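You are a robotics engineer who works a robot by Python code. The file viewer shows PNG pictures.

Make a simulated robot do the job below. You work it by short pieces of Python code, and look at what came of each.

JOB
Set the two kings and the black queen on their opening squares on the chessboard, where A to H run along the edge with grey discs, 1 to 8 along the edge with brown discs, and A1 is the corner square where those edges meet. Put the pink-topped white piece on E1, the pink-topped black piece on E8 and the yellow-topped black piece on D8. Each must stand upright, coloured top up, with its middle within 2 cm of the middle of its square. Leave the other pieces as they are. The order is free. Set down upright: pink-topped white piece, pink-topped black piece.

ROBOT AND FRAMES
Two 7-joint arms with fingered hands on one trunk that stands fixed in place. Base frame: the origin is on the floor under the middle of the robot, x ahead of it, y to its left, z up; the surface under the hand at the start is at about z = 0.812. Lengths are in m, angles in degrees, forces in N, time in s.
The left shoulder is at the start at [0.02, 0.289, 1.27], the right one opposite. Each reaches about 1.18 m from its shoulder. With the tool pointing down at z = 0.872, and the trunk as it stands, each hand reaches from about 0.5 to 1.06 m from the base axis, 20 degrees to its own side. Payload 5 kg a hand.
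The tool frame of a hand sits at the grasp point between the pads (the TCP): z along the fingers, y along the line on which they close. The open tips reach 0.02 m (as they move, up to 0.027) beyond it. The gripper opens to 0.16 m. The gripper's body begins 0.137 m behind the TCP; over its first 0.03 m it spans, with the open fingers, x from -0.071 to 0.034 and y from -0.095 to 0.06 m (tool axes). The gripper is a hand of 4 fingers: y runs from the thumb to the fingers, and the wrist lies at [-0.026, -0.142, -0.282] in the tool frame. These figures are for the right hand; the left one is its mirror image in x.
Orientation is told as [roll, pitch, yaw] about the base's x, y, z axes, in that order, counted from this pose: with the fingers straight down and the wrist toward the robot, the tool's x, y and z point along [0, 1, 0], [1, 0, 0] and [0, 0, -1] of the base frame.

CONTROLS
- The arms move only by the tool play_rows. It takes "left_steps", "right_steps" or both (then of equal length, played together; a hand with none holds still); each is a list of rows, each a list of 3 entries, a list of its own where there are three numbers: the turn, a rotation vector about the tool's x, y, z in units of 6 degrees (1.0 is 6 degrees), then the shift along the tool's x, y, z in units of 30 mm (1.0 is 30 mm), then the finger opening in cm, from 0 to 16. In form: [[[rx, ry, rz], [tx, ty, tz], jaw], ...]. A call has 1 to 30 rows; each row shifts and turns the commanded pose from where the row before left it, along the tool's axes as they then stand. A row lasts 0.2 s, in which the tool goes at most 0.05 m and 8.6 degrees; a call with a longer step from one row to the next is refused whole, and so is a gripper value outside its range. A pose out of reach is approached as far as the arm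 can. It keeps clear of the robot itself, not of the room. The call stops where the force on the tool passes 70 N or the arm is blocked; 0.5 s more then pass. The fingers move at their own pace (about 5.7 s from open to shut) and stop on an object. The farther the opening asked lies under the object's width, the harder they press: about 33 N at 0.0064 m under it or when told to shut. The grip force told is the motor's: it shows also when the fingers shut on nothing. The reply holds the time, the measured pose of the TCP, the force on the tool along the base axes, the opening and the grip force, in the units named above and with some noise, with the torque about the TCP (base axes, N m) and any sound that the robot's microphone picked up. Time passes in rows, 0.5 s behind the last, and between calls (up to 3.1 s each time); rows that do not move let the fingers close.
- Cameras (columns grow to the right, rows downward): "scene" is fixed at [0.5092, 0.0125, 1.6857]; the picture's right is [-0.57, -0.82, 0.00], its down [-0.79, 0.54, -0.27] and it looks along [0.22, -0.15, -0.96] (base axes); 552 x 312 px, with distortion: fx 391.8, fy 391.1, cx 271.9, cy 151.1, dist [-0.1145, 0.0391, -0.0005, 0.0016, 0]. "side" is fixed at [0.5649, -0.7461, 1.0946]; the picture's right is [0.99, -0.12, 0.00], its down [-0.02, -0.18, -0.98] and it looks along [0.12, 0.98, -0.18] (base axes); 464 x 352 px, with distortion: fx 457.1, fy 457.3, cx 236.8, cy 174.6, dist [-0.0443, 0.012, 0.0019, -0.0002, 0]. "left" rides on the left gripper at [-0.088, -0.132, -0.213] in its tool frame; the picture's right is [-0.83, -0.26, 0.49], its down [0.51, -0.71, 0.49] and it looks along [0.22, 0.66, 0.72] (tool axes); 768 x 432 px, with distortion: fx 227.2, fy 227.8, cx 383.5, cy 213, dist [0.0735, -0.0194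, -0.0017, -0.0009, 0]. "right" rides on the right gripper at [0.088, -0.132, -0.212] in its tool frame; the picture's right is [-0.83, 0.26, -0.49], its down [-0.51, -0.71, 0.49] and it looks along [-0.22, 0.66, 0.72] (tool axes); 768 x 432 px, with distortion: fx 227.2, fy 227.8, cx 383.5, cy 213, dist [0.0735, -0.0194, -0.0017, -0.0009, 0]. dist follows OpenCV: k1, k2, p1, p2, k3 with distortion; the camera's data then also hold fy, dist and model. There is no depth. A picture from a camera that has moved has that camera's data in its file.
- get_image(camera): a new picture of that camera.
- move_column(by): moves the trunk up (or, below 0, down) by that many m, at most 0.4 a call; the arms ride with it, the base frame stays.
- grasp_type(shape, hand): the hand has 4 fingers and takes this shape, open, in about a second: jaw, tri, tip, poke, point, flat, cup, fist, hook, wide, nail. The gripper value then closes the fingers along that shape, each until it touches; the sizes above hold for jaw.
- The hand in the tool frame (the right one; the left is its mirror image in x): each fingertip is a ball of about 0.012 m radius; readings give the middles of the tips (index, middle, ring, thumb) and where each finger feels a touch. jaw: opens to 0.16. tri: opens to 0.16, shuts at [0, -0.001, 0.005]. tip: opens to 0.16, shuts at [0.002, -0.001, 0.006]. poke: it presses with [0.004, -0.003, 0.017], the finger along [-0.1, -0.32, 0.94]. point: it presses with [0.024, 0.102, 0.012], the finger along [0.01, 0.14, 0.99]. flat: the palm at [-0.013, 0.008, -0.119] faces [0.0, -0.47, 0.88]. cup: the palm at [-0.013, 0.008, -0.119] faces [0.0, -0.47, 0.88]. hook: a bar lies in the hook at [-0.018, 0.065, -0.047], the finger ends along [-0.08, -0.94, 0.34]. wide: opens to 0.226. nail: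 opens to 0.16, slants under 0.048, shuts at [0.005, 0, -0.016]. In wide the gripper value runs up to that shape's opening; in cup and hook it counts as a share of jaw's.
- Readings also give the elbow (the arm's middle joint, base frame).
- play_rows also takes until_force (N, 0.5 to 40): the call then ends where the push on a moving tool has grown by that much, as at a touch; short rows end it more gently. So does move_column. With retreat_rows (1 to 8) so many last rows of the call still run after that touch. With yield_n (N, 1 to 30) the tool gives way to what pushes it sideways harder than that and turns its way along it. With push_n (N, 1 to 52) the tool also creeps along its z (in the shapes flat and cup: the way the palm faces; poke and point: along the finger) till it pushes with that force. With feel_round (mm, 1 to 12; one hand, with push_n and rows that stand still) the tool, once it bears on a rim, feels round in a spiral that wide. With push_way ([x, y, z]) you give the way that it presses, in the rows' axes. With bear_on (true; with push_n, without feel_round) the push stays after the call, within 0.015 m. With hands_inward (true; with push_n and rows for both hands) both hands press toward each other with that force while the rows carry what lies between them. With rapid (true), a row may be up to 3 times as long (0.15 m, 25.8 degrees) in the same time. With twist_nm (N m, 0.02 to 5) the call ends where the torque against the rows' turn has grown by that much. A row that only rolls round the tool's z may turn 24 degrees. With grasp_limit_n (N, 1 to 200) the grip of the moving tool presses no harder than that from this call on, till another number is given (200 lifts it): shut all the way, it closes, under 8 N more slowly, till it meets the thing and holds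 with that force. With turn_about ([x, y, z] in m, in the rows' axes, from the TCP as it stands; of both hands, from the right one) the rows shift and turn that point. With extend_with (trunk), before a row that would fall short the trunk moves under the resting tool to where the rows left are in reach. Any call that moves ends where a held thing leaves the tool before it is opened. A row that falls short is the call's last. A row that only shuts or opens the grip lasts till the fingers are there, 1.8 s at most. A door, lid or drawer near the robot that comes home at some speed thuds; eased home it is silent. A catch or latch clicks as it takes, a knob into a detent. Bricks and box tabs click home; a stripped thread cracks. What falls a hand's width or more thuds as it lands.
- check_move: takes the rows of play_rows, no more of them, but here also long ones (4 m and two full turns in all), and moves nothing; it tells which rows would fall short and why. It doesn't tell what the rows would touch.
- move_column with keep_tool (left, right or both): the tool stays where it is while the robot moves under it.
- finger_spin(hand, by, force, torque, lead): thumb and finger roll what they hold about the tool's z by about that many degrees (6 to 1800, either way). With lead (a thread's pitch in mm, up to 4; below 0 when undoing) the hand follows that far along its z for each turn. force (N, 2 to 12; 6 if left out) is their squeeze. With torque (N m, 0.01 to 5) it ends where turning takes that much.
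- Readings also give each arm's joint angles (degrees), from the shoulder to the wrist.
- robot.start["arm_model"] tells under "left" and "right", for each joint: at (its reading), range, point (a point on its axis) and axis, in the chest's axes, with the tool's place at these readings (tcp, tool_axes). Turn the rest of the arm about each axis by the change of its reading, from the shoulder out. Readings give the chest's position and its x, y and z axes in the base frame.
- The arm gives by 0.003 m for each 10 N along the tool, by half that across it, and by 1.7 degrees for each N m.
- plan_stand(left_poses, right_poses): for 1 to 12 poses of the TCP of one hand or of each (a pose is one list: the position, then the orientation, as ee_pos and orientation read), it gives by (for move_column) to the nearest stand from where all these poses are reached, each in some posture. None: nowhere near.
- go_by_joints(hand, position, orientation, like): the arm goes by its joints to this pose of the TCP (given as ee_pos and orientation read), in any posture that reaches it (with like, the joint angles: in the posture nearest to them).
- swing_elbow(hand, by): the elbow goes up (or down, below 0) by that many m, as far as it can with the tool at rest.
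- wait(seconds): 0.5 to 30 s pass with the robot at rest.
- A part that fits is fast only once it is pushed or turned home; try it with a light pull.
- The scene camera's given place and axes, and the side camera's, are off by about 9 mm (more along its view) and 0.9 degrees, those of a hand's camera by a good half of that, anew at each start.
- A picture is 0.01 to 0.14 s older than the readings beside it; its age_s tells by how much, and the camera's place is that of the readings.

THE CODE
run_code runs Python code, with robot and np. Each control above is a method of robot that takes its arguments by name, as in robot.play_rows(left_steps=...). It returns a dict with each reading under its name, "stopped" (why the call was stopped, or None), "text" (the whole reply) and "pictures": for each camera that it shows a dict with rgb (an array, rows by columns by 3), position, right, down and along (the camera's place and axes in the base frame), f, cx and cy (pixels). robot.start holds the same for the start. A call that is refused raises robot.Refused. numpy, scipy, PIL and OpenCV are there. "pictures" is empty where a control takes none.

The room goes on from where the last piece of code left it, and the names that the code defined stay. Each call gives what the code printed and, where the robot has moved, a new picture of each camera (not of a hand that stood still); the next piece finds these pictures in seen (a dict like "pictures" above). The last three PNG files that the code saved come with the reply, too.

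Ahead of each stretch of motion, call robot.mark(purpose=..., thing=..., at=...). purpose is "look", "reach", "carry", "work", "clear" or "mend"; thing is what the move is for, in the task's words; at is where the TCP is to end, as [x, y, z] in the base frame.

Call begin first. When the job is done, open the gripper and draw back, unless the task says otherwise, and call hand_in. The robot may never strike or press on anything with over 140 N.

Request:
begin()

```text
The code runs in /workdir/runs/start0.
clock: 0.0
left_ee_pos: [0.7981, 0.1974, 1.0358]
left_orientation: [0.1, 0.1, 0.0]
left_ft_force: [0.2, 0.3, 0.0]
left_ft_torque: [0.0, 0.02, 0.02]
left_finger_gap: 0.1597
left_finger_force: 0.1
left_shape: jaw
left_fingertips: [[-0.011, 0.0911, 0.0052], [0.0195, 0.0919, 0.0062], [0.0476, 0.0928, -0.0002], [-0.0004, -0.0927, 0.0019]]
left_joint angles: [140.7, -8.7, -0.3, 95.4, 16.6, -8.1, -8.1]
left_elbow: [0.3286, 0.2246, 1.5891]
right_ee_pos: [0.6395, -0.2834, 1.0224]
right_orientation: [0.0, 0.2, 0.0]
right_ft_force: [0.7, -0.7, -0.8]
right_ft_torque: [-0.01, 0.0, 0.0]
right_finger_gap: 0.1597
right_finger_force: 0.0
right_shape: jaw
right_fingertips: [[0.0113, 0.091, 0.0047], [-0.019, 0.0921, 0.0059], [-0.0482, 0.0927, 0.0003], [0.0004, -0.0931, 0.0038]]
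right_joint angles: [153.1, 2.8, -1.1, 123.6, 1.7, 7.9, -4.7]
right_elbow: [0.2532, -0.3163, 1.6535]
trunk travel left (down, up): [-0.272, 0.418]
chest position: [0.0091, -0.0015, 1.269]
chest axes: [[1.0, -0.0002, -0.0077], [0.0002, 1.0, 0.0007], [0.0077, -0.0007, 1.0]]
at 0 s; pictures: scene, right, left, side
```

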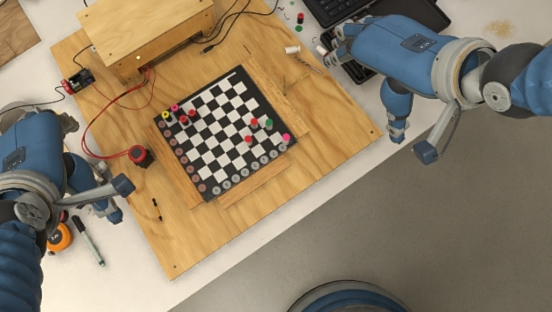

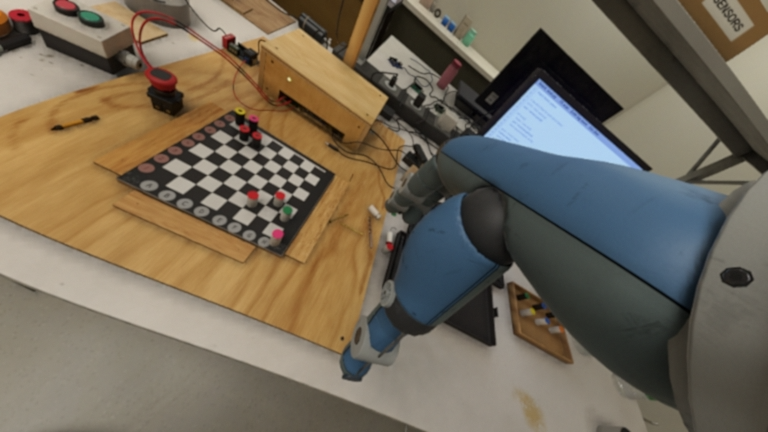

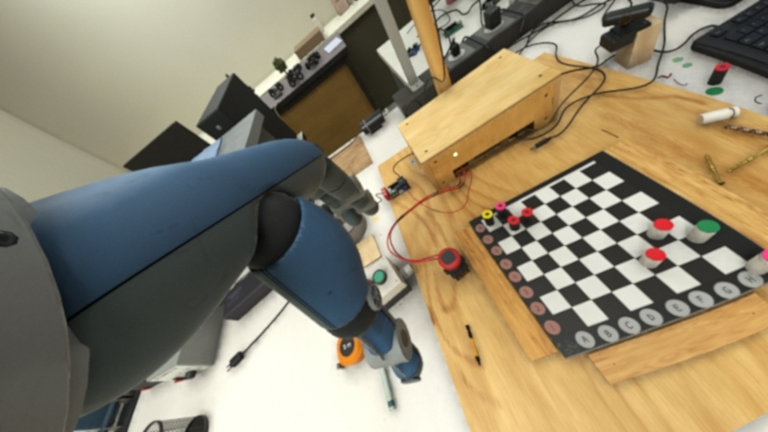

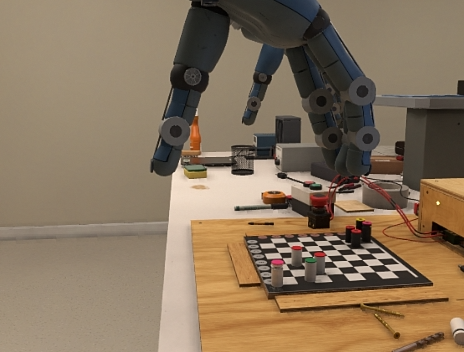

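```python
import cv2, pickle
from PIL import Image
S=robot.start
print(S.keys())
P=S['pictures']
for k,v in P.items():
    print(k,{a:b for a,b in v.items() if a!='rgb'})
def crop(pic,box,s,name):
    im=Image.fromarray(np.asarray(pic['rgb']).astype(np.uint8)).crop(box)
    im=im.resize((im.width*s,im.height*s),Image.BICUBIC); im.save(name)
crop(P['scene'],(140,50,320,220),6,'a.png')
crop(P['right'],(100,90,350,270),5,'b.png')
crop(P['left'],(450,130,768,380),4,'c.png')
print(S['arm_model'])
```

```text
dict_keys(['stopped', 'text', 'clock', 'left_ee_pos', 'left_orientation', 'left_ft_force', 'left_ft_torque', 'left_finger_gap', 'left_finger_force', 'left_shape', 'left_fingertips', 'left_joint angles', 'left_elbow', 'right_ee_pos', 'right_orientation', 'right_ft_force', 'right_ft_torque', 'right_finger_gap', 'right_finger_force', 'right_shape', 'right_fingertips', 'right_joint angles', 'right_elbow', 'trunk travel left (down, up)', 'chest position', 'chest axes', 'pictures', 'arm_model'])
scene {'position': array([0.5092, 0.0125, 1.6857]), 'right': array([-0.5654, -0.8248,  0.    ]), 'down': array([-0.7939,  0.5442, -0.2711]), 'along': array([ 0.2236, -0.1533, -0.9625]), 'f': 391.8, 'cx': 271.9, 'cy': 151.1, 'fy': 391.1, 'dist': array([-0.1145,  0.0391, -0.0005,  0.0016,  0.    ]), 'model': 'radial', 'age_s': 0.084}
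right {'position': array([ 0.5075, -0.1951,  1.2366]), 'right': array([ 0.2615, -0.8346,  0.485 ]), 'down': array([-0.7093, -0.5069, -0.4898]), 'along': array([ 0.6545, -0.216 , -0.7246]), 'f': 227.2, 'cx': 383.5, 'cy': 213.0, 'fy': 227.8, 'dist': array([ 0.0735, -0.0194, -0.0017, -0.0009,  0.    ]), 'model': 'radial', 'age_s': 0.086}
left {'position': array([0.6655, 0.1107, 1.2488]), 'right': array([-0.2598, -0.8341, -0.4867]), 'down': array([-0.7106,  0.5064, -0.4885]), 'along': array([ 0.6539,  0.2189, -0.7242]), 'f': 227.2, 'cx': 383.5, 'cy': 213.0, 'fy': 227.8, 'dist': array([ 0.0735, -0.0194, -0.0017, -0.0009,  0.    ]), 'model': 'radial', 'age_s': 0.076}
side {'position': array([ 0.5649, -0.7461,  1.0946]), 'right': array([ 0.9922, -0.1244,  0.    ]), 'down': array([-0.0227, -0.1812, -0.9832]), 'along': array([ 0.1223,  0.9756, -0.1826]), 'f': 457.1, 'cx': 236.8, 'cy': 174.6, 'fy': 457.3, 'dist': array([-0.0443,  0.012 ,  0.0019, -0.0002,  0.    ]), 'model': 'radial', 'age_s': 0.091}
{'left': {'at': [140.7, -8.66, -0.33, 95.41, 16.6, -8.11, -8.12], 'range': [[-66.0, 170.0], [-23.0, 147.0], [-147.0, 147.0], [2.0, 144.0], [-164.0, 164.0], [-115.0, 115.0], [-172.0, 172.0]], 'point': [[0.0102, 0.2091, 0.0009], [0.0102, 0.2899, 0.0008], [0.0934, 0.2698, 0.1041], [0.3146, 0.223, 0.3234], [0.4333, 0.2204, 0.2559], [0.6346, 0.2258, 0.0604], [0.6683, 0.2258, 0.0169]], 'axis': [[0.0, -1.0, 0.0007], [-0.7787, 0.0004, 0.6274], [-0.6203, 0.1501, -0.7699], [0.09, 0.9887, 0.1202], [-0.7173, -0.0193, 0.6965], [0.1111, -0.99, 0.087], [-0.6131, 0.0006, 0.79]], 'slides': [False, False, False, False, False, False, False], 'tcp': [0.781, 0.1993, -0.2195], 'tool_axes': [[0.0004, 1.0, -0.0004], [0.9999, -0.0004, 0.0142], [0.0142, -0.0004, -0.9999]]}, 'right': {'at': [153.06, 2.83, -1.1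, 123.55, 1.74, 7.91, -4.74], 'range': [[-66.0, 170.0], [-23.0, 147.0], [-147.0, 147.0], [2.0, 144.0], [-164.0, 164.0], [-115.0, 115.0], [-172.0, 172.0]], 'point': [[0.0102, -0.2074, 0.0012], [0.0102, -0.2882, 0.0012], [0.07, -0.2948, 0.1211], [0.2405, -0.3107, 0.3855], [0.3364, -0.3111, 0.2883], [0.4765, -0.3081, 0.045], [0.5102, -0.3081, 0.0016]], 'axis': [[0.0, -1.0, 0.0007], [0.8949, -0.0003, -0.4462], [0.4456, -0.0488, 0.8939], [0.0393, 0.9986, 0.0349], [0.499, 0.0107, -0.8665], [-0.0655, -0.9966, -0.05], [0.6132, -0.0007, -0.7899]], 'slides': [False, False, False, False, False, False, False], 'tcp': [0.6229, -0.2819, -0.2349], 'tool_axes': [[0.0002, 1.0, -0.0007], [0.9999, -0.0001, 0.0144], [0.0144, -0.0007, -0.9999]]}}
at 0 s; pictures: a.png, b.png, c.png
```

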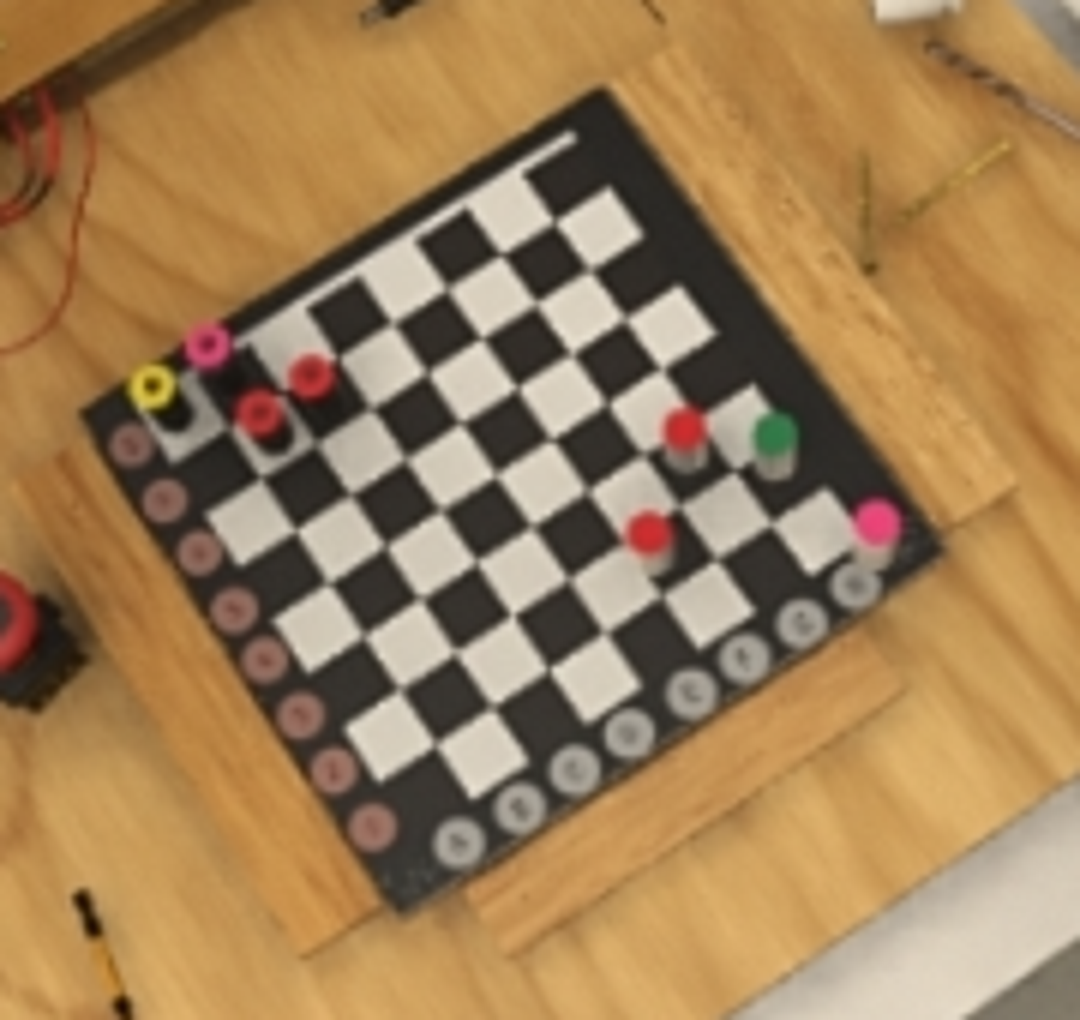

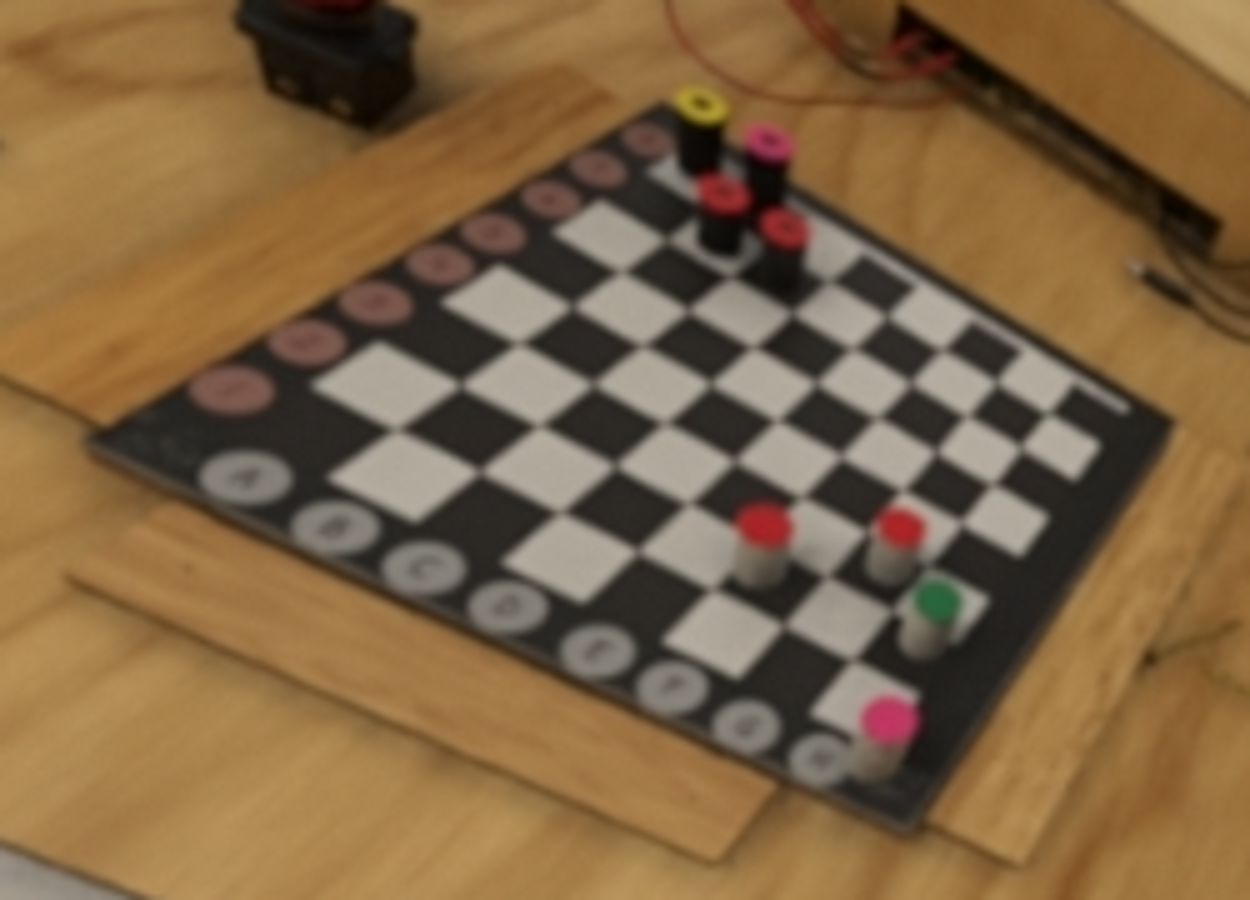

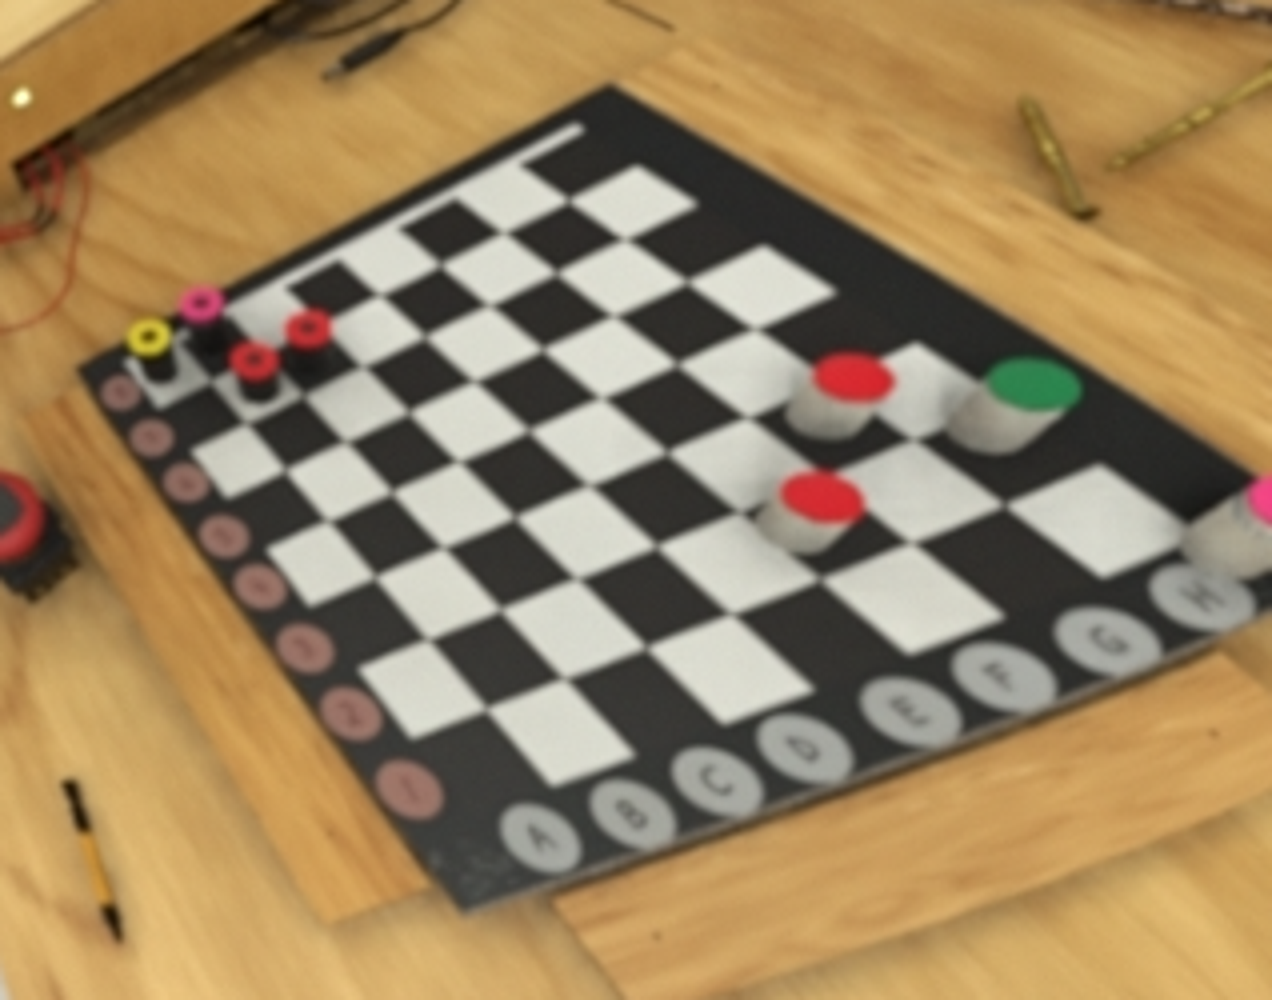

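```python
crop(P['side'],(220,170,464,330),5,'a.png')
crop(P['scene'],(0,0,552,312),3,'b.png')
crop(P['left'],(350,0,768,330),3,'c.png')
```

```text
at 0 s; pictures: a.png, b.png, c.png
```

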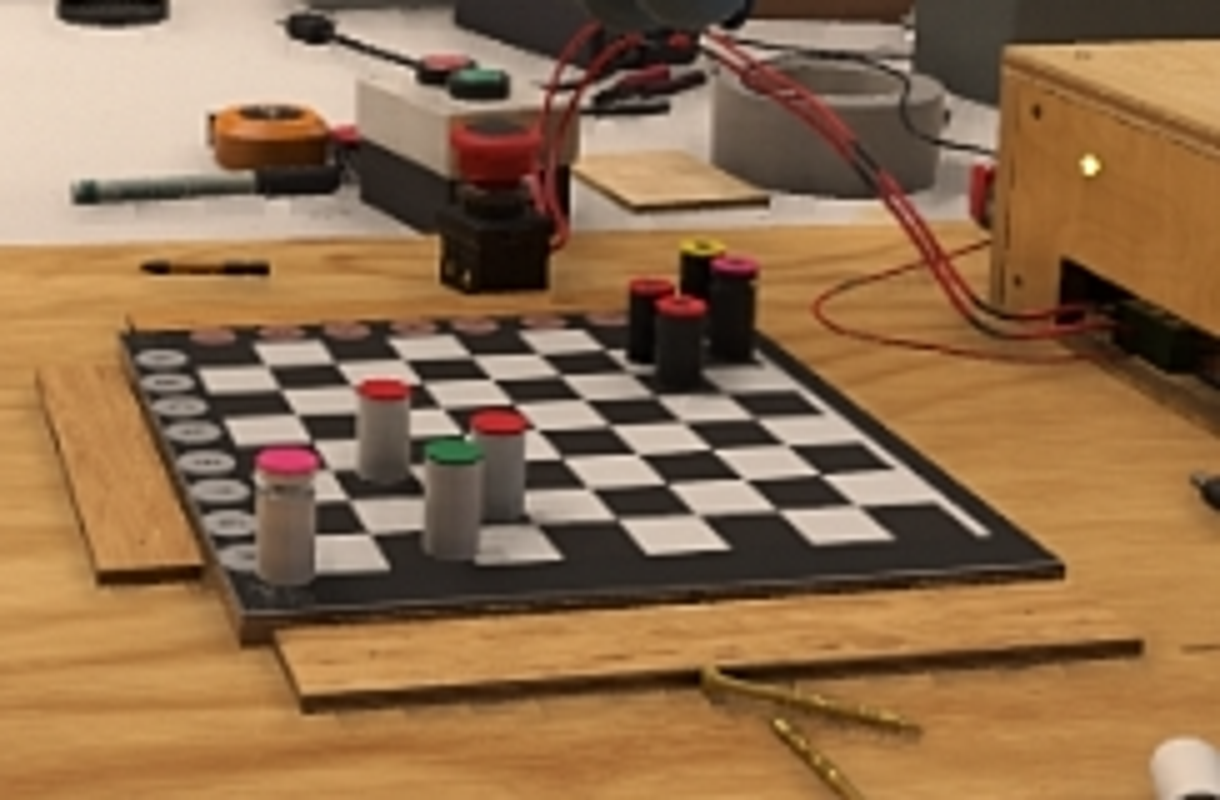

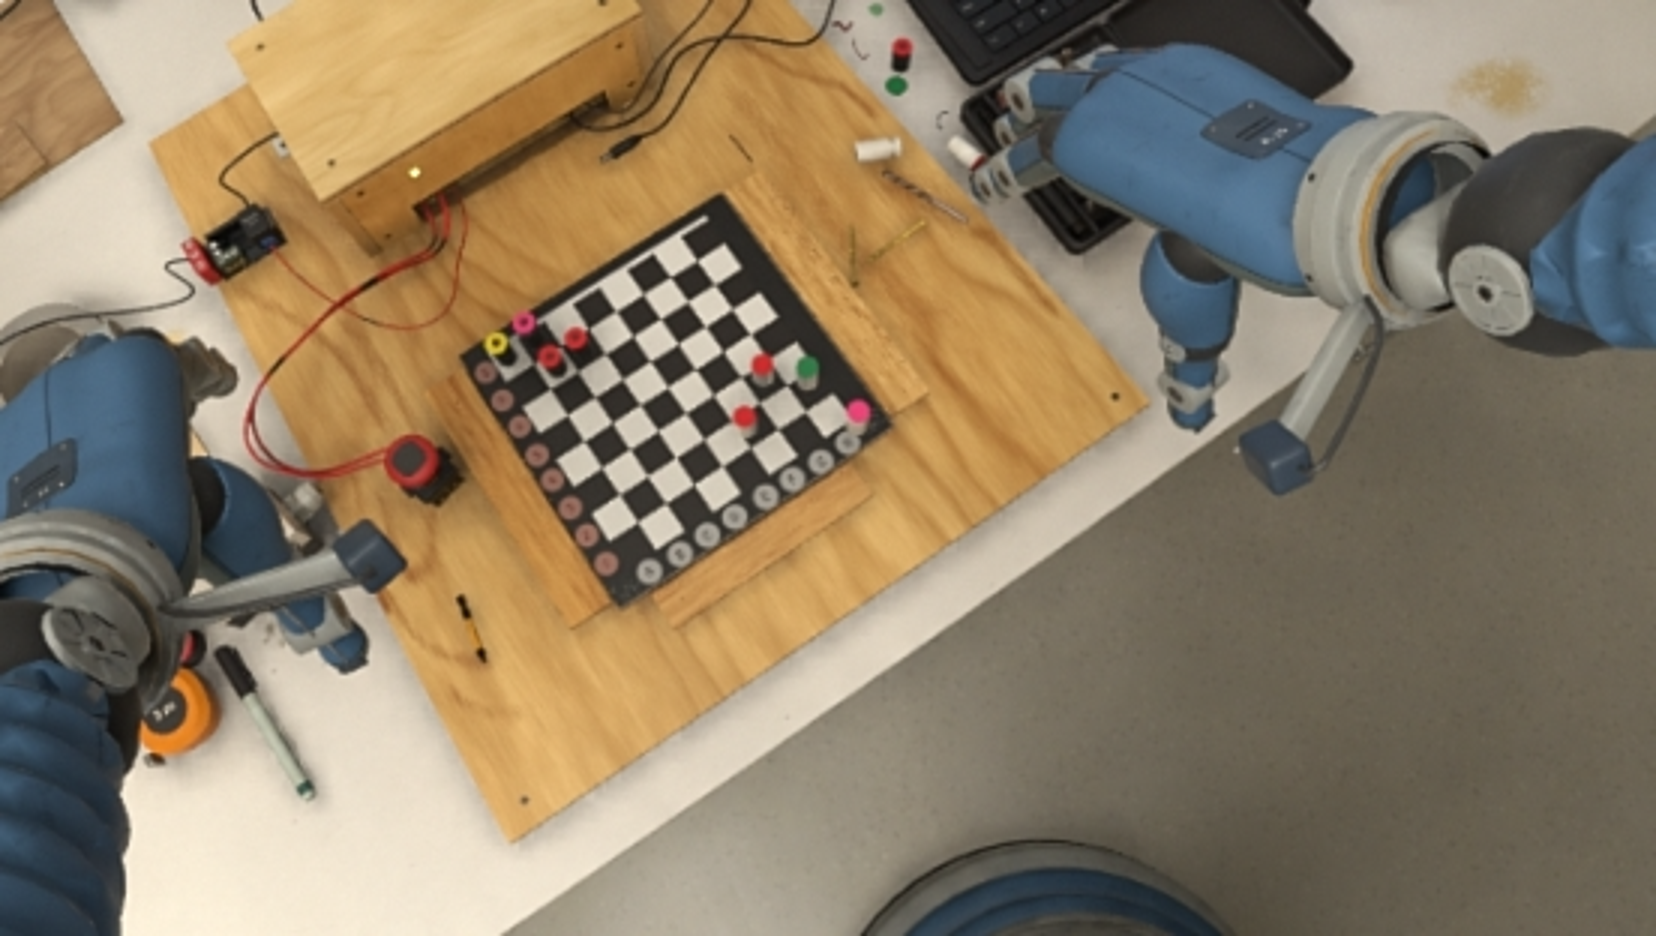

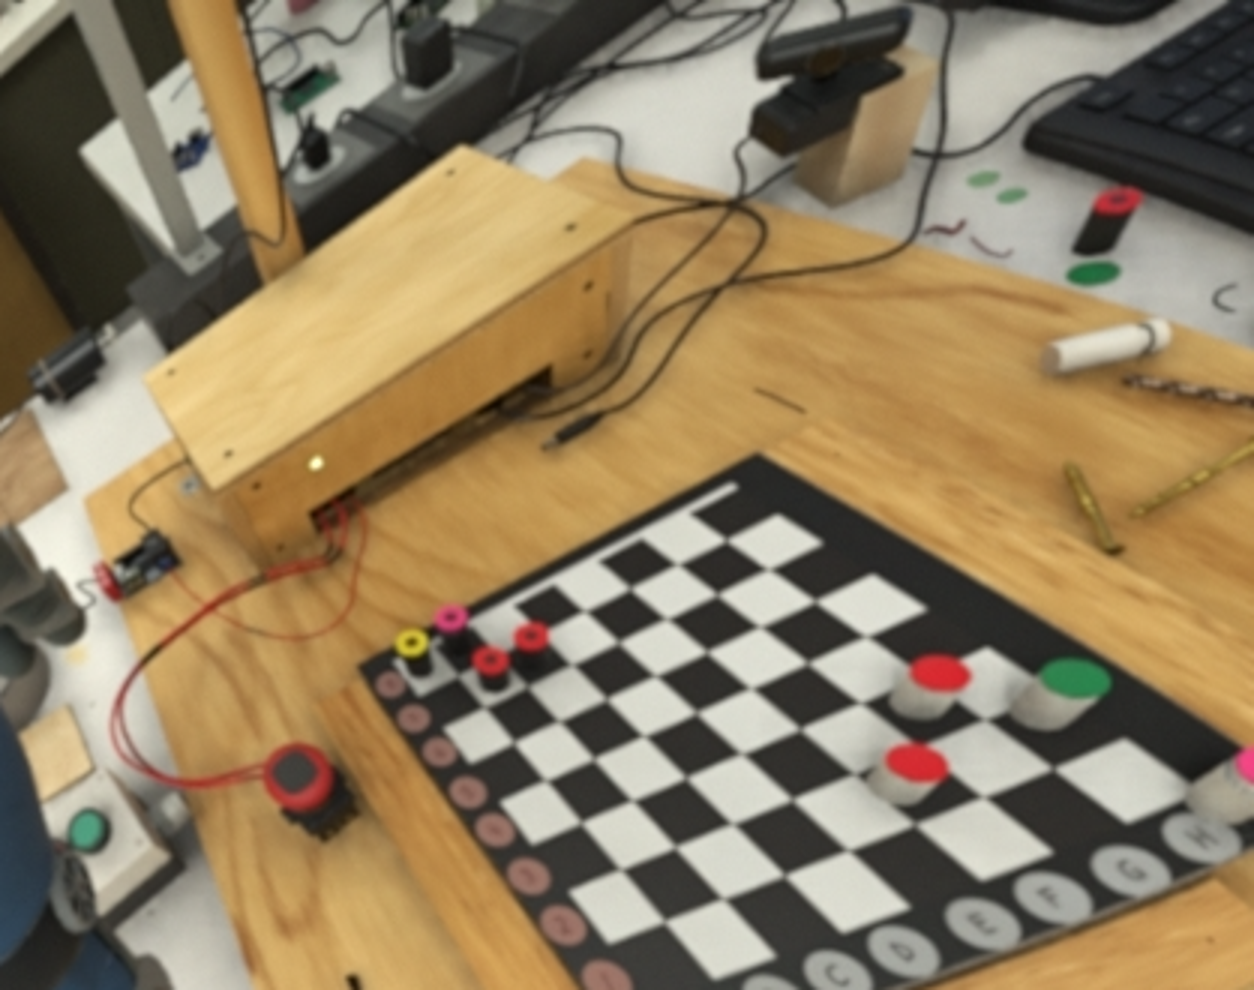

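```python
from scipy.spatial.transform import Rotation as Rot
from scipy.optimize import least_squares
def Kd(p): return np.array([[p['f'],0,p['cx']],[0,p['fy'],p['cy']],[0,0,1.]]),np.array(p['dist'],float)
def Rc(p):
    R=np.array([p['right'],p['down'],p['along']],float).T
    u,s,vt=np.linalg.svd(R); return u@vt
def undist(p,px):
    K,d=Kd(p); return cv2.undistortPointsIter(np.array(px,float).reshape(-1,1,2),K,d,None,None,(3,100,1e-9)).reshape(-1,2)
def redist(p,n):
    K,d=Kd(p); X=np.c_[n,np.ones(len(n))]
    return cv2.projectPoints(X,np.zeros(3),np.zeros(3),K,d)[0].reshape(-1,2)
def cp(x,y,o,s): return [(x+.5)/s-.5+o[0],(y+.5)/s-.5+o[1]]
init={'scene':([(1,1),(7,7),(7,1),(1,7)],[cp(*q,(140,50),6) for q in [(436,745),(553,219),(775,524),(228,430)]]),
'right':([(1,1),(7,7),(7,1),(1,5)],[cp(*q,(100,90),5) for q in [(400,428),(1050,415),(856,660),(622,272)]]),
'left':([(1,1),(7,7),(7,1),(1,5)],[cp(*q,(450,130),4) for q in [(488,708),(568,201),(1006,505),(288,470)]]),
'side':([(1,1),(7,7),(7,1),(1,5)],[cp(*q,(220,170),5) for q in [(268,366),(857,505),(368,533),(538,355)]])}
grid=np.array([(u,v) for u in range(1,8) for v in range(1,8)],float)
# average several still frames for less grain
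def avgpic(cam,n=6):
    ims=[]
    for i in range(n):
        p=robot.get_image(camera=cam)['pictures'][cam]; ims.append(np.asarray(p['rgb'],float))
    p=dict(p); p['rgb']=np.mean(ims,0); return p
PA={c:avgpic(c) for c in P}
for c in PA: print(c,PA[c]['position'],PA[c]['along'])
def refine(p,pred,win=3,s=4):
    g=cv2.cvtColor(np.asarray(p['rgb']).astype(np.float32),cv2.COLOR_RGB2GRAY)
    g=cv2.resize(g,None,fx=s,fy=s,interpolation=cv2.INTER_CUBIC)
    q=((pred+.5)*s-.5).astype(np.float32).reshape(-1,1,2)
    q=cv2.cornerSubPix(g,q.copy(),(int(win*s),int(win*s)),(-1,-1),(3,60,1e-3)).reshape(-1,2)
    return (q+.5)/s-.5
obs={}
for c,(b,px) in init.items():
    p=PA[c]
    H,_=cv2.findHomography(np.array(b,float),undist(p,px))
    for it in range(3):
        pred=redist(p,cv2.perspectiveTransform(grid.reshape(-1,1,2),H).reshape(-1,2))
        q=refine(p,pred,win=2.5 if c=='side' else 3.5)
        H,m=cv2.findHomography(grid,undist(p,q),cv2.RANSAC,0.4/p['f'])
    m=m.ravel()>0
    pred=redist(p,cv2.perspectiveTransform(grid.reshape(-1,1,2),H).reshape(-1,2))
    print(c,m.sum(),np.abs(pred-q)[m].std())
    obs[c]=(grid[m],q[m].astype(float))
cams=list(obs)
def campose(p,d):  # d: correction in camera frame (rot 3, trans 3)
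    R=Rc(p); return R@Rot.from_rotvec(d[:3]).as_matrix(), np.array(p['position'])+R@d[3:]
def proj(p,d,X):
    R,t=campose(p,d); Xc=(np.atleast_2d(X)-t)@R
    return redist(p,Xc[:,:2]/Xc[:,2:])
def b2w(B,uv,h=0):
    uv=np.atleast_2d(np.array(uv,float)); x,y,z,th,s=B
    ev=np.array([np.cos(th),np.sin(th),0]); eu=np.array([np.sin(th),-np.cos(th),0])
    return np.array([x,y,z+h])+s*(uv[:,:1]-4)*eu+s*(uv[:,1:]-4)*ev
def res(x):
    B=x[:5]; r=[]
    for i,c in enumerate(cams):
        d=x[5+6*i:11+6*i]
        r.append(((proj(PA[c],d,b2w(B,obs[c][0]))-obs[c][1])/0.2).ravel())
        k=1 if c in('scene','side') else .55
        r.append(d[:3]/np.radians(.55*k)); r.append(d[3:]/(np.array([.005,.005,.008])*k))
    return np.concatenate(r)
o=least_squares(res,np.r_[.72,-.02,.83,0,.025,np.zeros(24)],x_scale=.01)
B=o.x[:5]; D={c:o.x[5+6*i:11+6*i] for i,c in enumerate(cams)}
sd=np.sqrt(np.diag(np.linalg.inv(o.jac.T@o.jac)))
print(B,sd[:5],o.cost)
for c in cams: print(c,np.degrees(D[c][:3]).round(2),D[c][3:].round(4))
```

```text
scene [0.5092 0.0125 1.6857] [ 0.2236 -0.1533 -0.9625]
right [ 0.5075 -0.1951  1.2366] [ 0.6545 -0.216  -0.7246]
left [0.6655 0.1107 1.2488] [ 0.6539  0.2189 -0.7242]
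side [ 0.5649 -0.7461  1.0946] [ 0.1223  0.9756 -0.1826]
scene 47 0.06357087371749441
right 46 0.05994955403020569
left 47 0.044174491872712204
side 44 0.07878760732283592
[ 0.79948262 -0.04740471  0.82118428  0.00381714  0.02544686] [0.00274064 0.0020238  0.00389507 0.00298003 0.00018488] 47.59051129857487
scene [-1.   -0.12 -0.1 ] [0.0019 0.0074 0.0007]
right [0.   0.37 0.01] [ 0.0014 -0.0016  0.0007]
left [ 0.29  0.12 -0.32] [ 0.0001 -0.0004  0.0009]
side [ 0.01 -0.28  0.2 ] [-0.0002  0.0016 -0.0004]
at 0 s; pictures: none, as the robot has not moved
```

```python
def ray(p,d,px):
    R,t=campose(p,d); n=undist(p,[px])[0]; v=R@np.r_[n,1]; return t,v/np.linalg.norm(v)
def tri(items):
    A=np.zeros((3,3));b=np.zeros(3)
    for p,d,px in items:
        t,v=ray(p,d,px); M=np.eye(3)-np.outer(v,v); A+=M;b+=M@t
    X=np.linalg.solve(A,b)
    return X,[np.round(np.linalg.norm(proj(p,d,X)[0]-px),2) for p,d,px in items]
def w2b(B,X):
    x,y,z,th,s=B; ev=np.array([np.cos(th),np.sin(th),0]); eu=np.array([np.sin(th),-np.cos(th),0])
    q=X-np.array([x,y,z]); return np.array([q@eu/s+4,q@ev/s+4,q[2]])
O={'scene':((140,50),6),'right':((100,90),5),'left':((450,130),4),'side':((220,170),5)}
tops={'Y':dict(scene=(152,386),right=(701,104),left=(149,338),side=(702,247)),
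'K':dict(scene=(207,345),right=(769,142),left=(201,303),side=(735,264)),
'rB7':dict(scene=(259,413),right=(724,192),left=(254,360),side=(651,287)),
'rC7':dict(scene=(311,376),right=(784,227),left=(308,327),side=(682,304)),
'W':dict(scene=(877,521),right=(889,718),side=(287,459)),
'G':dict(scene=(775,434),right=(937,601),left=(1033,383),side=(453,449)),
'rG3':dict(scene=(685,429),right=(901,527),left=(853,377),side=(499,420)),
'rF2':dict(scene=(649,533),right=(764,525),left=(821,496),side=(383,388))}
T={}
for k,v in tops.items():
    X,e=tri([(PA[c],D[c],cp(*q,*O[c])) for c,q in v.items()]); T[k]=X
    print(k,X.round(4),w2b(B,X).round(3),e)
# obstacles
def t2(name,**kw):
    X,e=tri([(PA[c],D[c],q) for c,q in kw.items()]); print(name,X.round(4),e); return X
t2('box FL top',scene=cp(322,202,(0,0),3),left=cp(215,490,(350,0),3),side=cp(1003,50,(220,170),5))
t2('box FR top',scene=cp(642,12,(0,0),3),left=cp(634,222,(350,0),3),right=(388,97))
t2('box BL top',scene=cp(228,44,(0,0),3),left=cp(145,378,(350,0),3))
t2('button top',scene=cp(410,460,(0,0),3),left=cp(296,773,(350,0),3),side=cp(495,128,(220,170),5))
t2('ply corner',scene=cp(1148,404,(0,0),3),right=(349,357))
t2('ply corner2',scene=cp(150,146,(0,0),3),left=cp(85,500,(350,0),3))
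for n,uv in dict(E1=(4.5,.5),E8=(4.5,7.5),D8=(3.5,7.5)).items(): print(n,b2w(B,uv).round(4))
crop(PA['side'],(260,210,385,300),10,'a.png')
crop(PA['right'],(215,95,285,160),14,'b.png')
crop(PA['left'],(465,185,550,245),14,'c.png')
```

```text
Y [0.8918 0.0442 0.8546] [0.415 7.641 0.033] [np.float64(0.1), np.float64(0.16), np.float64(0.37), np.float64(0.08)]
K [0.894  0.0182 0.8554] [1.435 7.724 0.034] [np.float64(0.12), np.float64(0.08), np.float64(0.1), np.float64(0.09)]
rB7 [0.8618 0.0158 0.8492] [1.525 6.459 0.028] [np.float64(0.11), np.float64(0.41), np.float64(0.2), np.float64(0.21)]
rC7 [ 0.8633 -0.0081  0.8499] [2.466 6.515 0.029] [np.float64(0.19), np.float64(0.32), np.float64(0.25), np.float64(0.34)]
W [ 0.6928 -0.1506  0.8566] [ 8.038 -0.208  0.035] [np.float64(0.15), np.float64(0.08), np.float64(0.2)]
G [ 0.7437 -0.1393  0.8523] [7.602 1.793 0.031] [np.float64(0.18), np.float64(0.22), np.float64(0.66), np.float64(0.13)]
rG3 [ 0.7652 -0.1131  0.8502] [6.575 2.642 0.029] [np.float64(0.24), np.float64(0.13), np.float64(0.58), np.float64(0.28)]
rF2 [ 0.7385 -0.0794  0.8501] [5.247 1.598 0.029] [np.float64(0.19), np.float64(0.11), np.float64(0.57), np.float64(0.18)]
box FL top [1.0348 0.0945 0.9157] [np.float64(0.27), np.float64(0.12), np.float64(0.43)]
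box FR top [ 1.0015 -0.1698  0.9762] [np.float64(3.55), np.float64(28.04), np.float64(17.35)]
box BL top [1.2032 0.0943 0.9145] [np.float64(0.31), np.float64(0.28)]
button top [0.8391 0.1396 0.8797] [np.float64(0.33), np.float64(0.24), np.float64(0.45)]
ply corner [ 0.5843 -0.3669  0.7757] [np.float64(0.84), np.float64(1.17)]
ply corner2 [1.2469 0.2069 0.81  ] [np.float64(0.5), np.float64(0.4)]
E1 [[ 0.7105 -0.0605  0.8212]]
E8 [[ 0.8886 -0.0598  0.8212]]
D8 [[ 0.8885 -0.0343  0.8212]]
at 0 s; pictures: a.png, b.png, c.png
```

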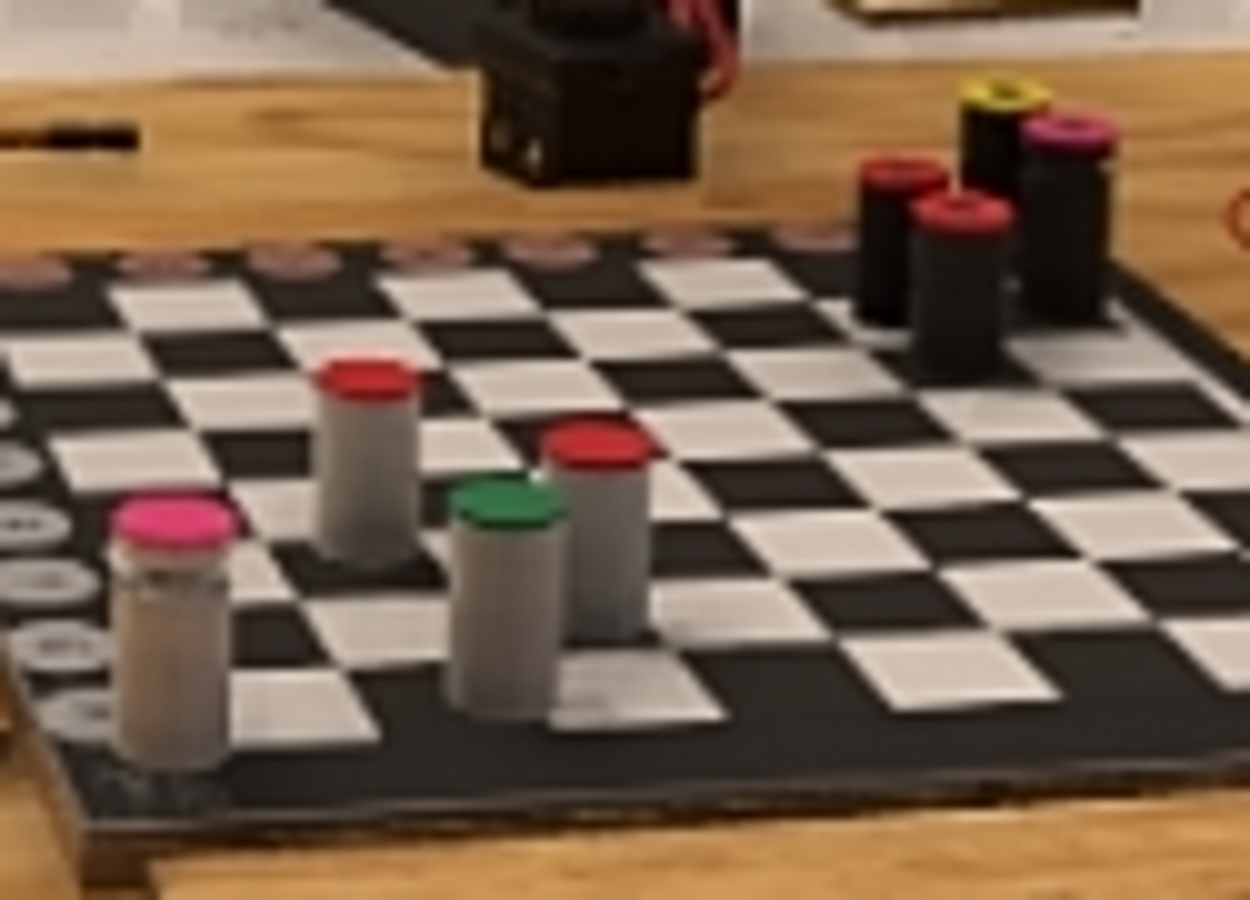

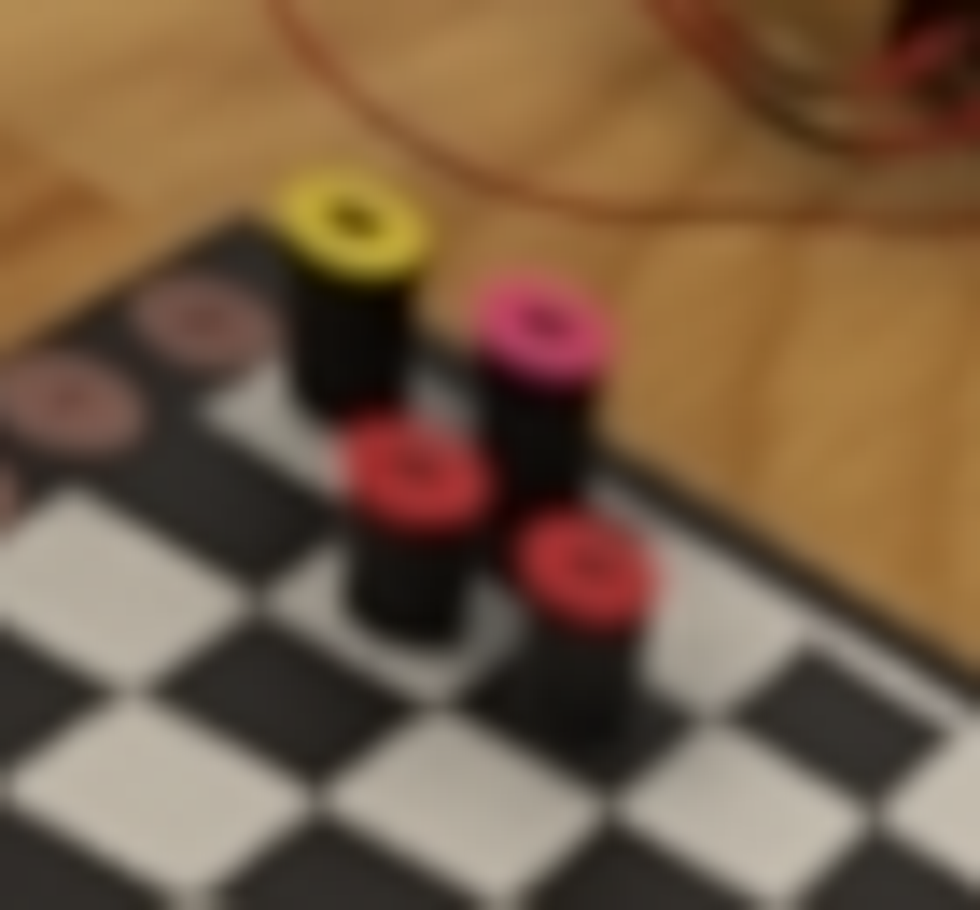

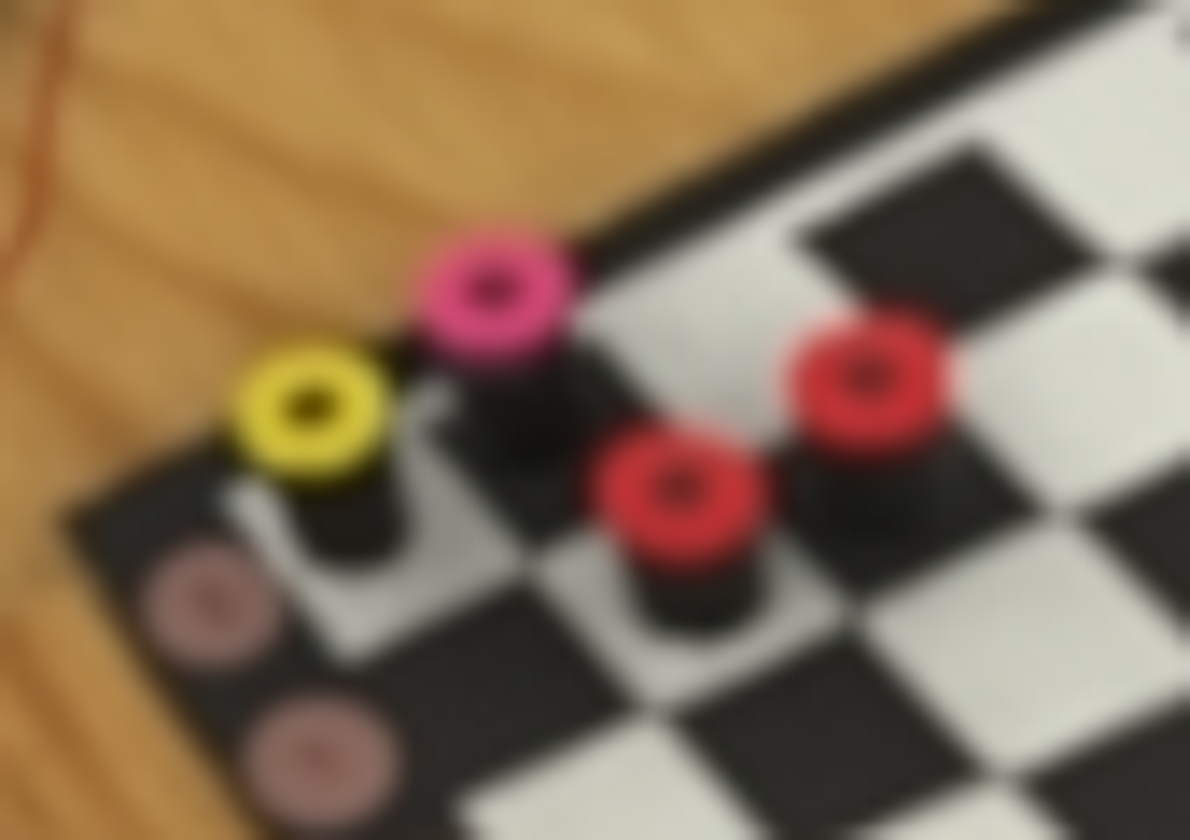

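```python
print(robot.plan_stand(left_poses=[[.892,.044,.852,0,0,-20],[.8885,-.034,.852,0,0,15],[.894,.018,.852,0,0,-60],[.8886,-.06,.852,0,0,-10]],right_poses=[[.693,-.15,.852,0,0,30],[.71,-.06,.852,0,0,30]])['text'])
robot.mark(purpose='reach',thing='pink-topped white piece',at=[0.693,-0.151,0.851])
r=robot.grasp_type(shape='tip',hand='right'); print(r['text'])
```

```text
by: None
clock: 0.9
left_ee_pos: [0.7977, 0.1977, 1.0358]
left_orientation: [0.1, 0.2, 0.0]
left_ft_force: [-0.3, 0.0, 0.4]
left_ft_torque: [-0.01, 0.0, 0.02]
left_finger_gap: 0.1597
left_finger_force: 0.0
left_shape: jaw
left_fingertips: [[-0.011, 0.0911, 0.0052], [0.0195, 0.0919, 0.0062], [0.0476, 0.0928, -0.0002], [-0.0004, -0.0927, 0.0019]]
left_joint angles: [140.7, -8.7, -0.4, 95.3, 16.6, -8.3, -8.1]
left_elbow: [0.3274, 0.2221, 1.5909]
right_ee_pos: [0.6373, -0.2833, 1.0241]
right_orientation: [0.0, 0.2, -0.1]
right_ft_force: [-0.1, -0.6, 1.5]
right_ft_torque: [-0.04, 0.01, -0.01]
right_finger_gap: 0.1519
right_finger_force: 0.0
right_shape: tip
right_fingertips: [[-0.0004, 0.0915, 0.004], [-0.0162, -0.0053, -0.0672], [-0.045, -0.0111, -0.083], [0.0004, -0.0931, 0.0038]]
right_joint angles: [153.1, 2.7, -1.1, 123.6, 1.8, 7.8, -4.7]
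right_elbow: [0.2537, -0.3116, 1.6523]
trunk travel left (down, up): [-0.272, 0.418]
chest position: [0.0087, -0.0014, 1.269]
chest axes: [[1.0, 0.0, -0.0076], [0.0, 1.0, 0.0007], [0.0076, -0.0007, 1.0]]
at 1 s; pictures: scene, right, side
```

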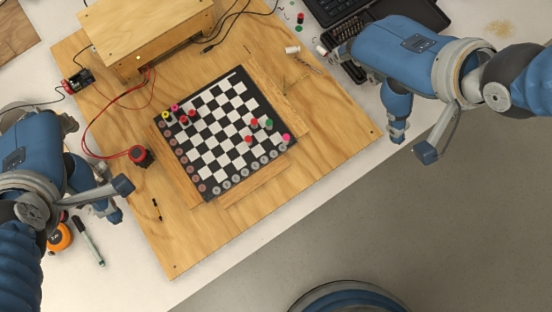

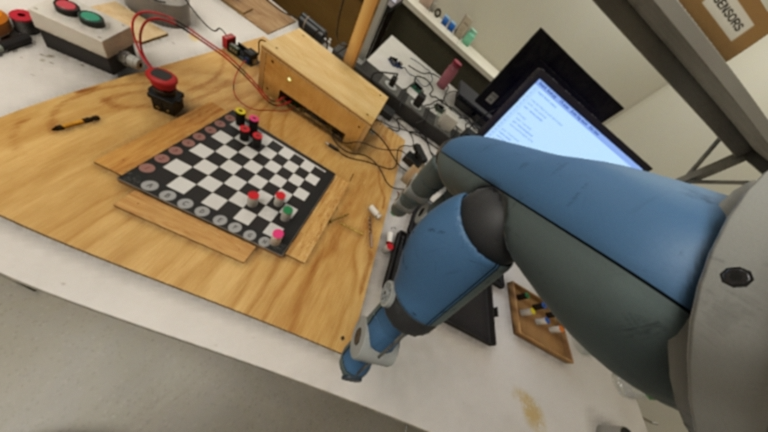

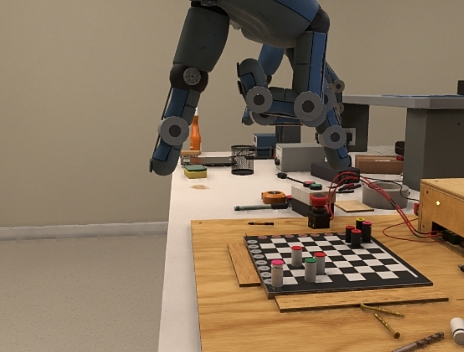

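```python
R0=np.array([[0,1,0],[1,0,0],[0,0,-1.]]).T
def Rof(o): return Rot.from_euler('xyz',o,degrees=True).as_matrix()@R0
last=r
def cur(h): return np.array(last[h+'_ee_pos']),Rof(last[h+'_orientation'])
def rows_from(p,R,poses):
    out=[]
    for q,Rq,j in poses:
        out.append([(np.degrees(Rot.from_matrix(R.T@Rq).as_rotvec())/6).tolist(),(R.T@(np.array(q)-p)/.03).tolist(),float(j)])
        p,R=np.array(q),Rq
    return out
pts=dict(W=[.693,-.15,.852],E1=[.71,-.06,.852],Y=[.892,.044,.852],K=[.894,.018,.852],D8=[.8885,-.034,.852],E8=[.8886,-.06,.852])
for h in ['left','right']:
    for n,p in pts.items():
        s=''
        for yaw in [-90,-75,-60,-45,-30,-15,0,15,30,45,60,75,90]:
            a=robot.plan_stand(**{h+'_poses':[p+[0,0,yaw]]})
            s+=f" {yaw}:{a.get('by')}"
        print(h,n,s)
print(robot.check_move(right_steps=rows_from(*cur('right'),[(pts['W'],Rof([0,0,30]),4),(pts['E1'],Rof([0,0,30]),4)]))['text'])
```

```text
left W  -90:-0.1 -75:-0.1 -60:-0.1 -45:0.0 -30:0.0 -15:0.0 0:0.0 15:-0.1 30:0.0 45:-0.2 60:-0.2 75:None 90:None
left E1  -90:-0.1 -75:-0.1 -60:0.0 -45:0.0 -30:0.0 -15:0.0 0:0.0 15:0.0 30:0.0 45:-0.1 60:-0.1 75:-0.1 90:None
left Y  -90:None -75:None -60:None -45:-0.1 -30:-0.1 -15:-0.1 0:-0.1 15:-0.1 30:-0.1 45:None 60:None 75:None 90:None
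left K  -90:None -75:None -60:None -45:-0.1 -30:-0.1 -15:-0.1 0:-0.1 15:-0.1 30:-0.1 45:None 60:None 75:None 90:None
left D8  -90:None -75:None -60:None -45:-0.1 -30:-0.1 -15:-0.1 0:-0.1 15:-0.1 30:None 45:None 60:None 75:None 90:None
left E8  -90:None -75:None -60:None -45:None -30:-0.1 -15:-0.1 0:-0.1 15:-0.1 30:None 45:None 60:None 75:None 90:None
right W  -90:-0.1 -75:0.0 -60:0.0 -45:0.0 -30:0.0 -15:0.0 0:0.0 15:0.0 30:0.0 45:0.0 60:0.0 75:0.0 90:-0.1
right E1  -90:0.0 -75:0.0 -60:-0.1 -45:0.0 -30:0.0 -15:0.0 0:0.0 15:0.0 30:0.0 45:0.0 60:0.0 75:0.0 90:-0.1
right Y  -90:None -75:None -60:None -45:None -30:None -15:-0.1 0:-0.1 15:-0.1 30:-0.1 45:-0.1 60:None 75:None 90:None
right K  -90:None -75:None -60:None -45:None -30:-0.1 -15:-0.1 0:-0.1 15:-0.1 30:-0.1 45:-0.1 60:None 75:None 90:None
right D8  -90:None -75:None -60:None -45:None -30:-0.1 -15:-0.1 0:-0.1 15:-0.1 30:-0.1 45:-0.1 60:None 75:None 90:None
right E8  -90:None -75:None -60:None -45:-0.1 -30:-0.1 -15:-0.1 0:-0.1 15:-0.1 30:-0.1 45:-0.1 60:None 75:None 90:None
every row is in reach
right fingertips at the last pose, as now bent (base frame): [[0.789, -0.014, 0.85], [0.714, -0.076, 0.926], [0.722, -0.104, 0.94], [0.63, -0.106, 0.85]]
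at 51 s; pictures: scene, side
```

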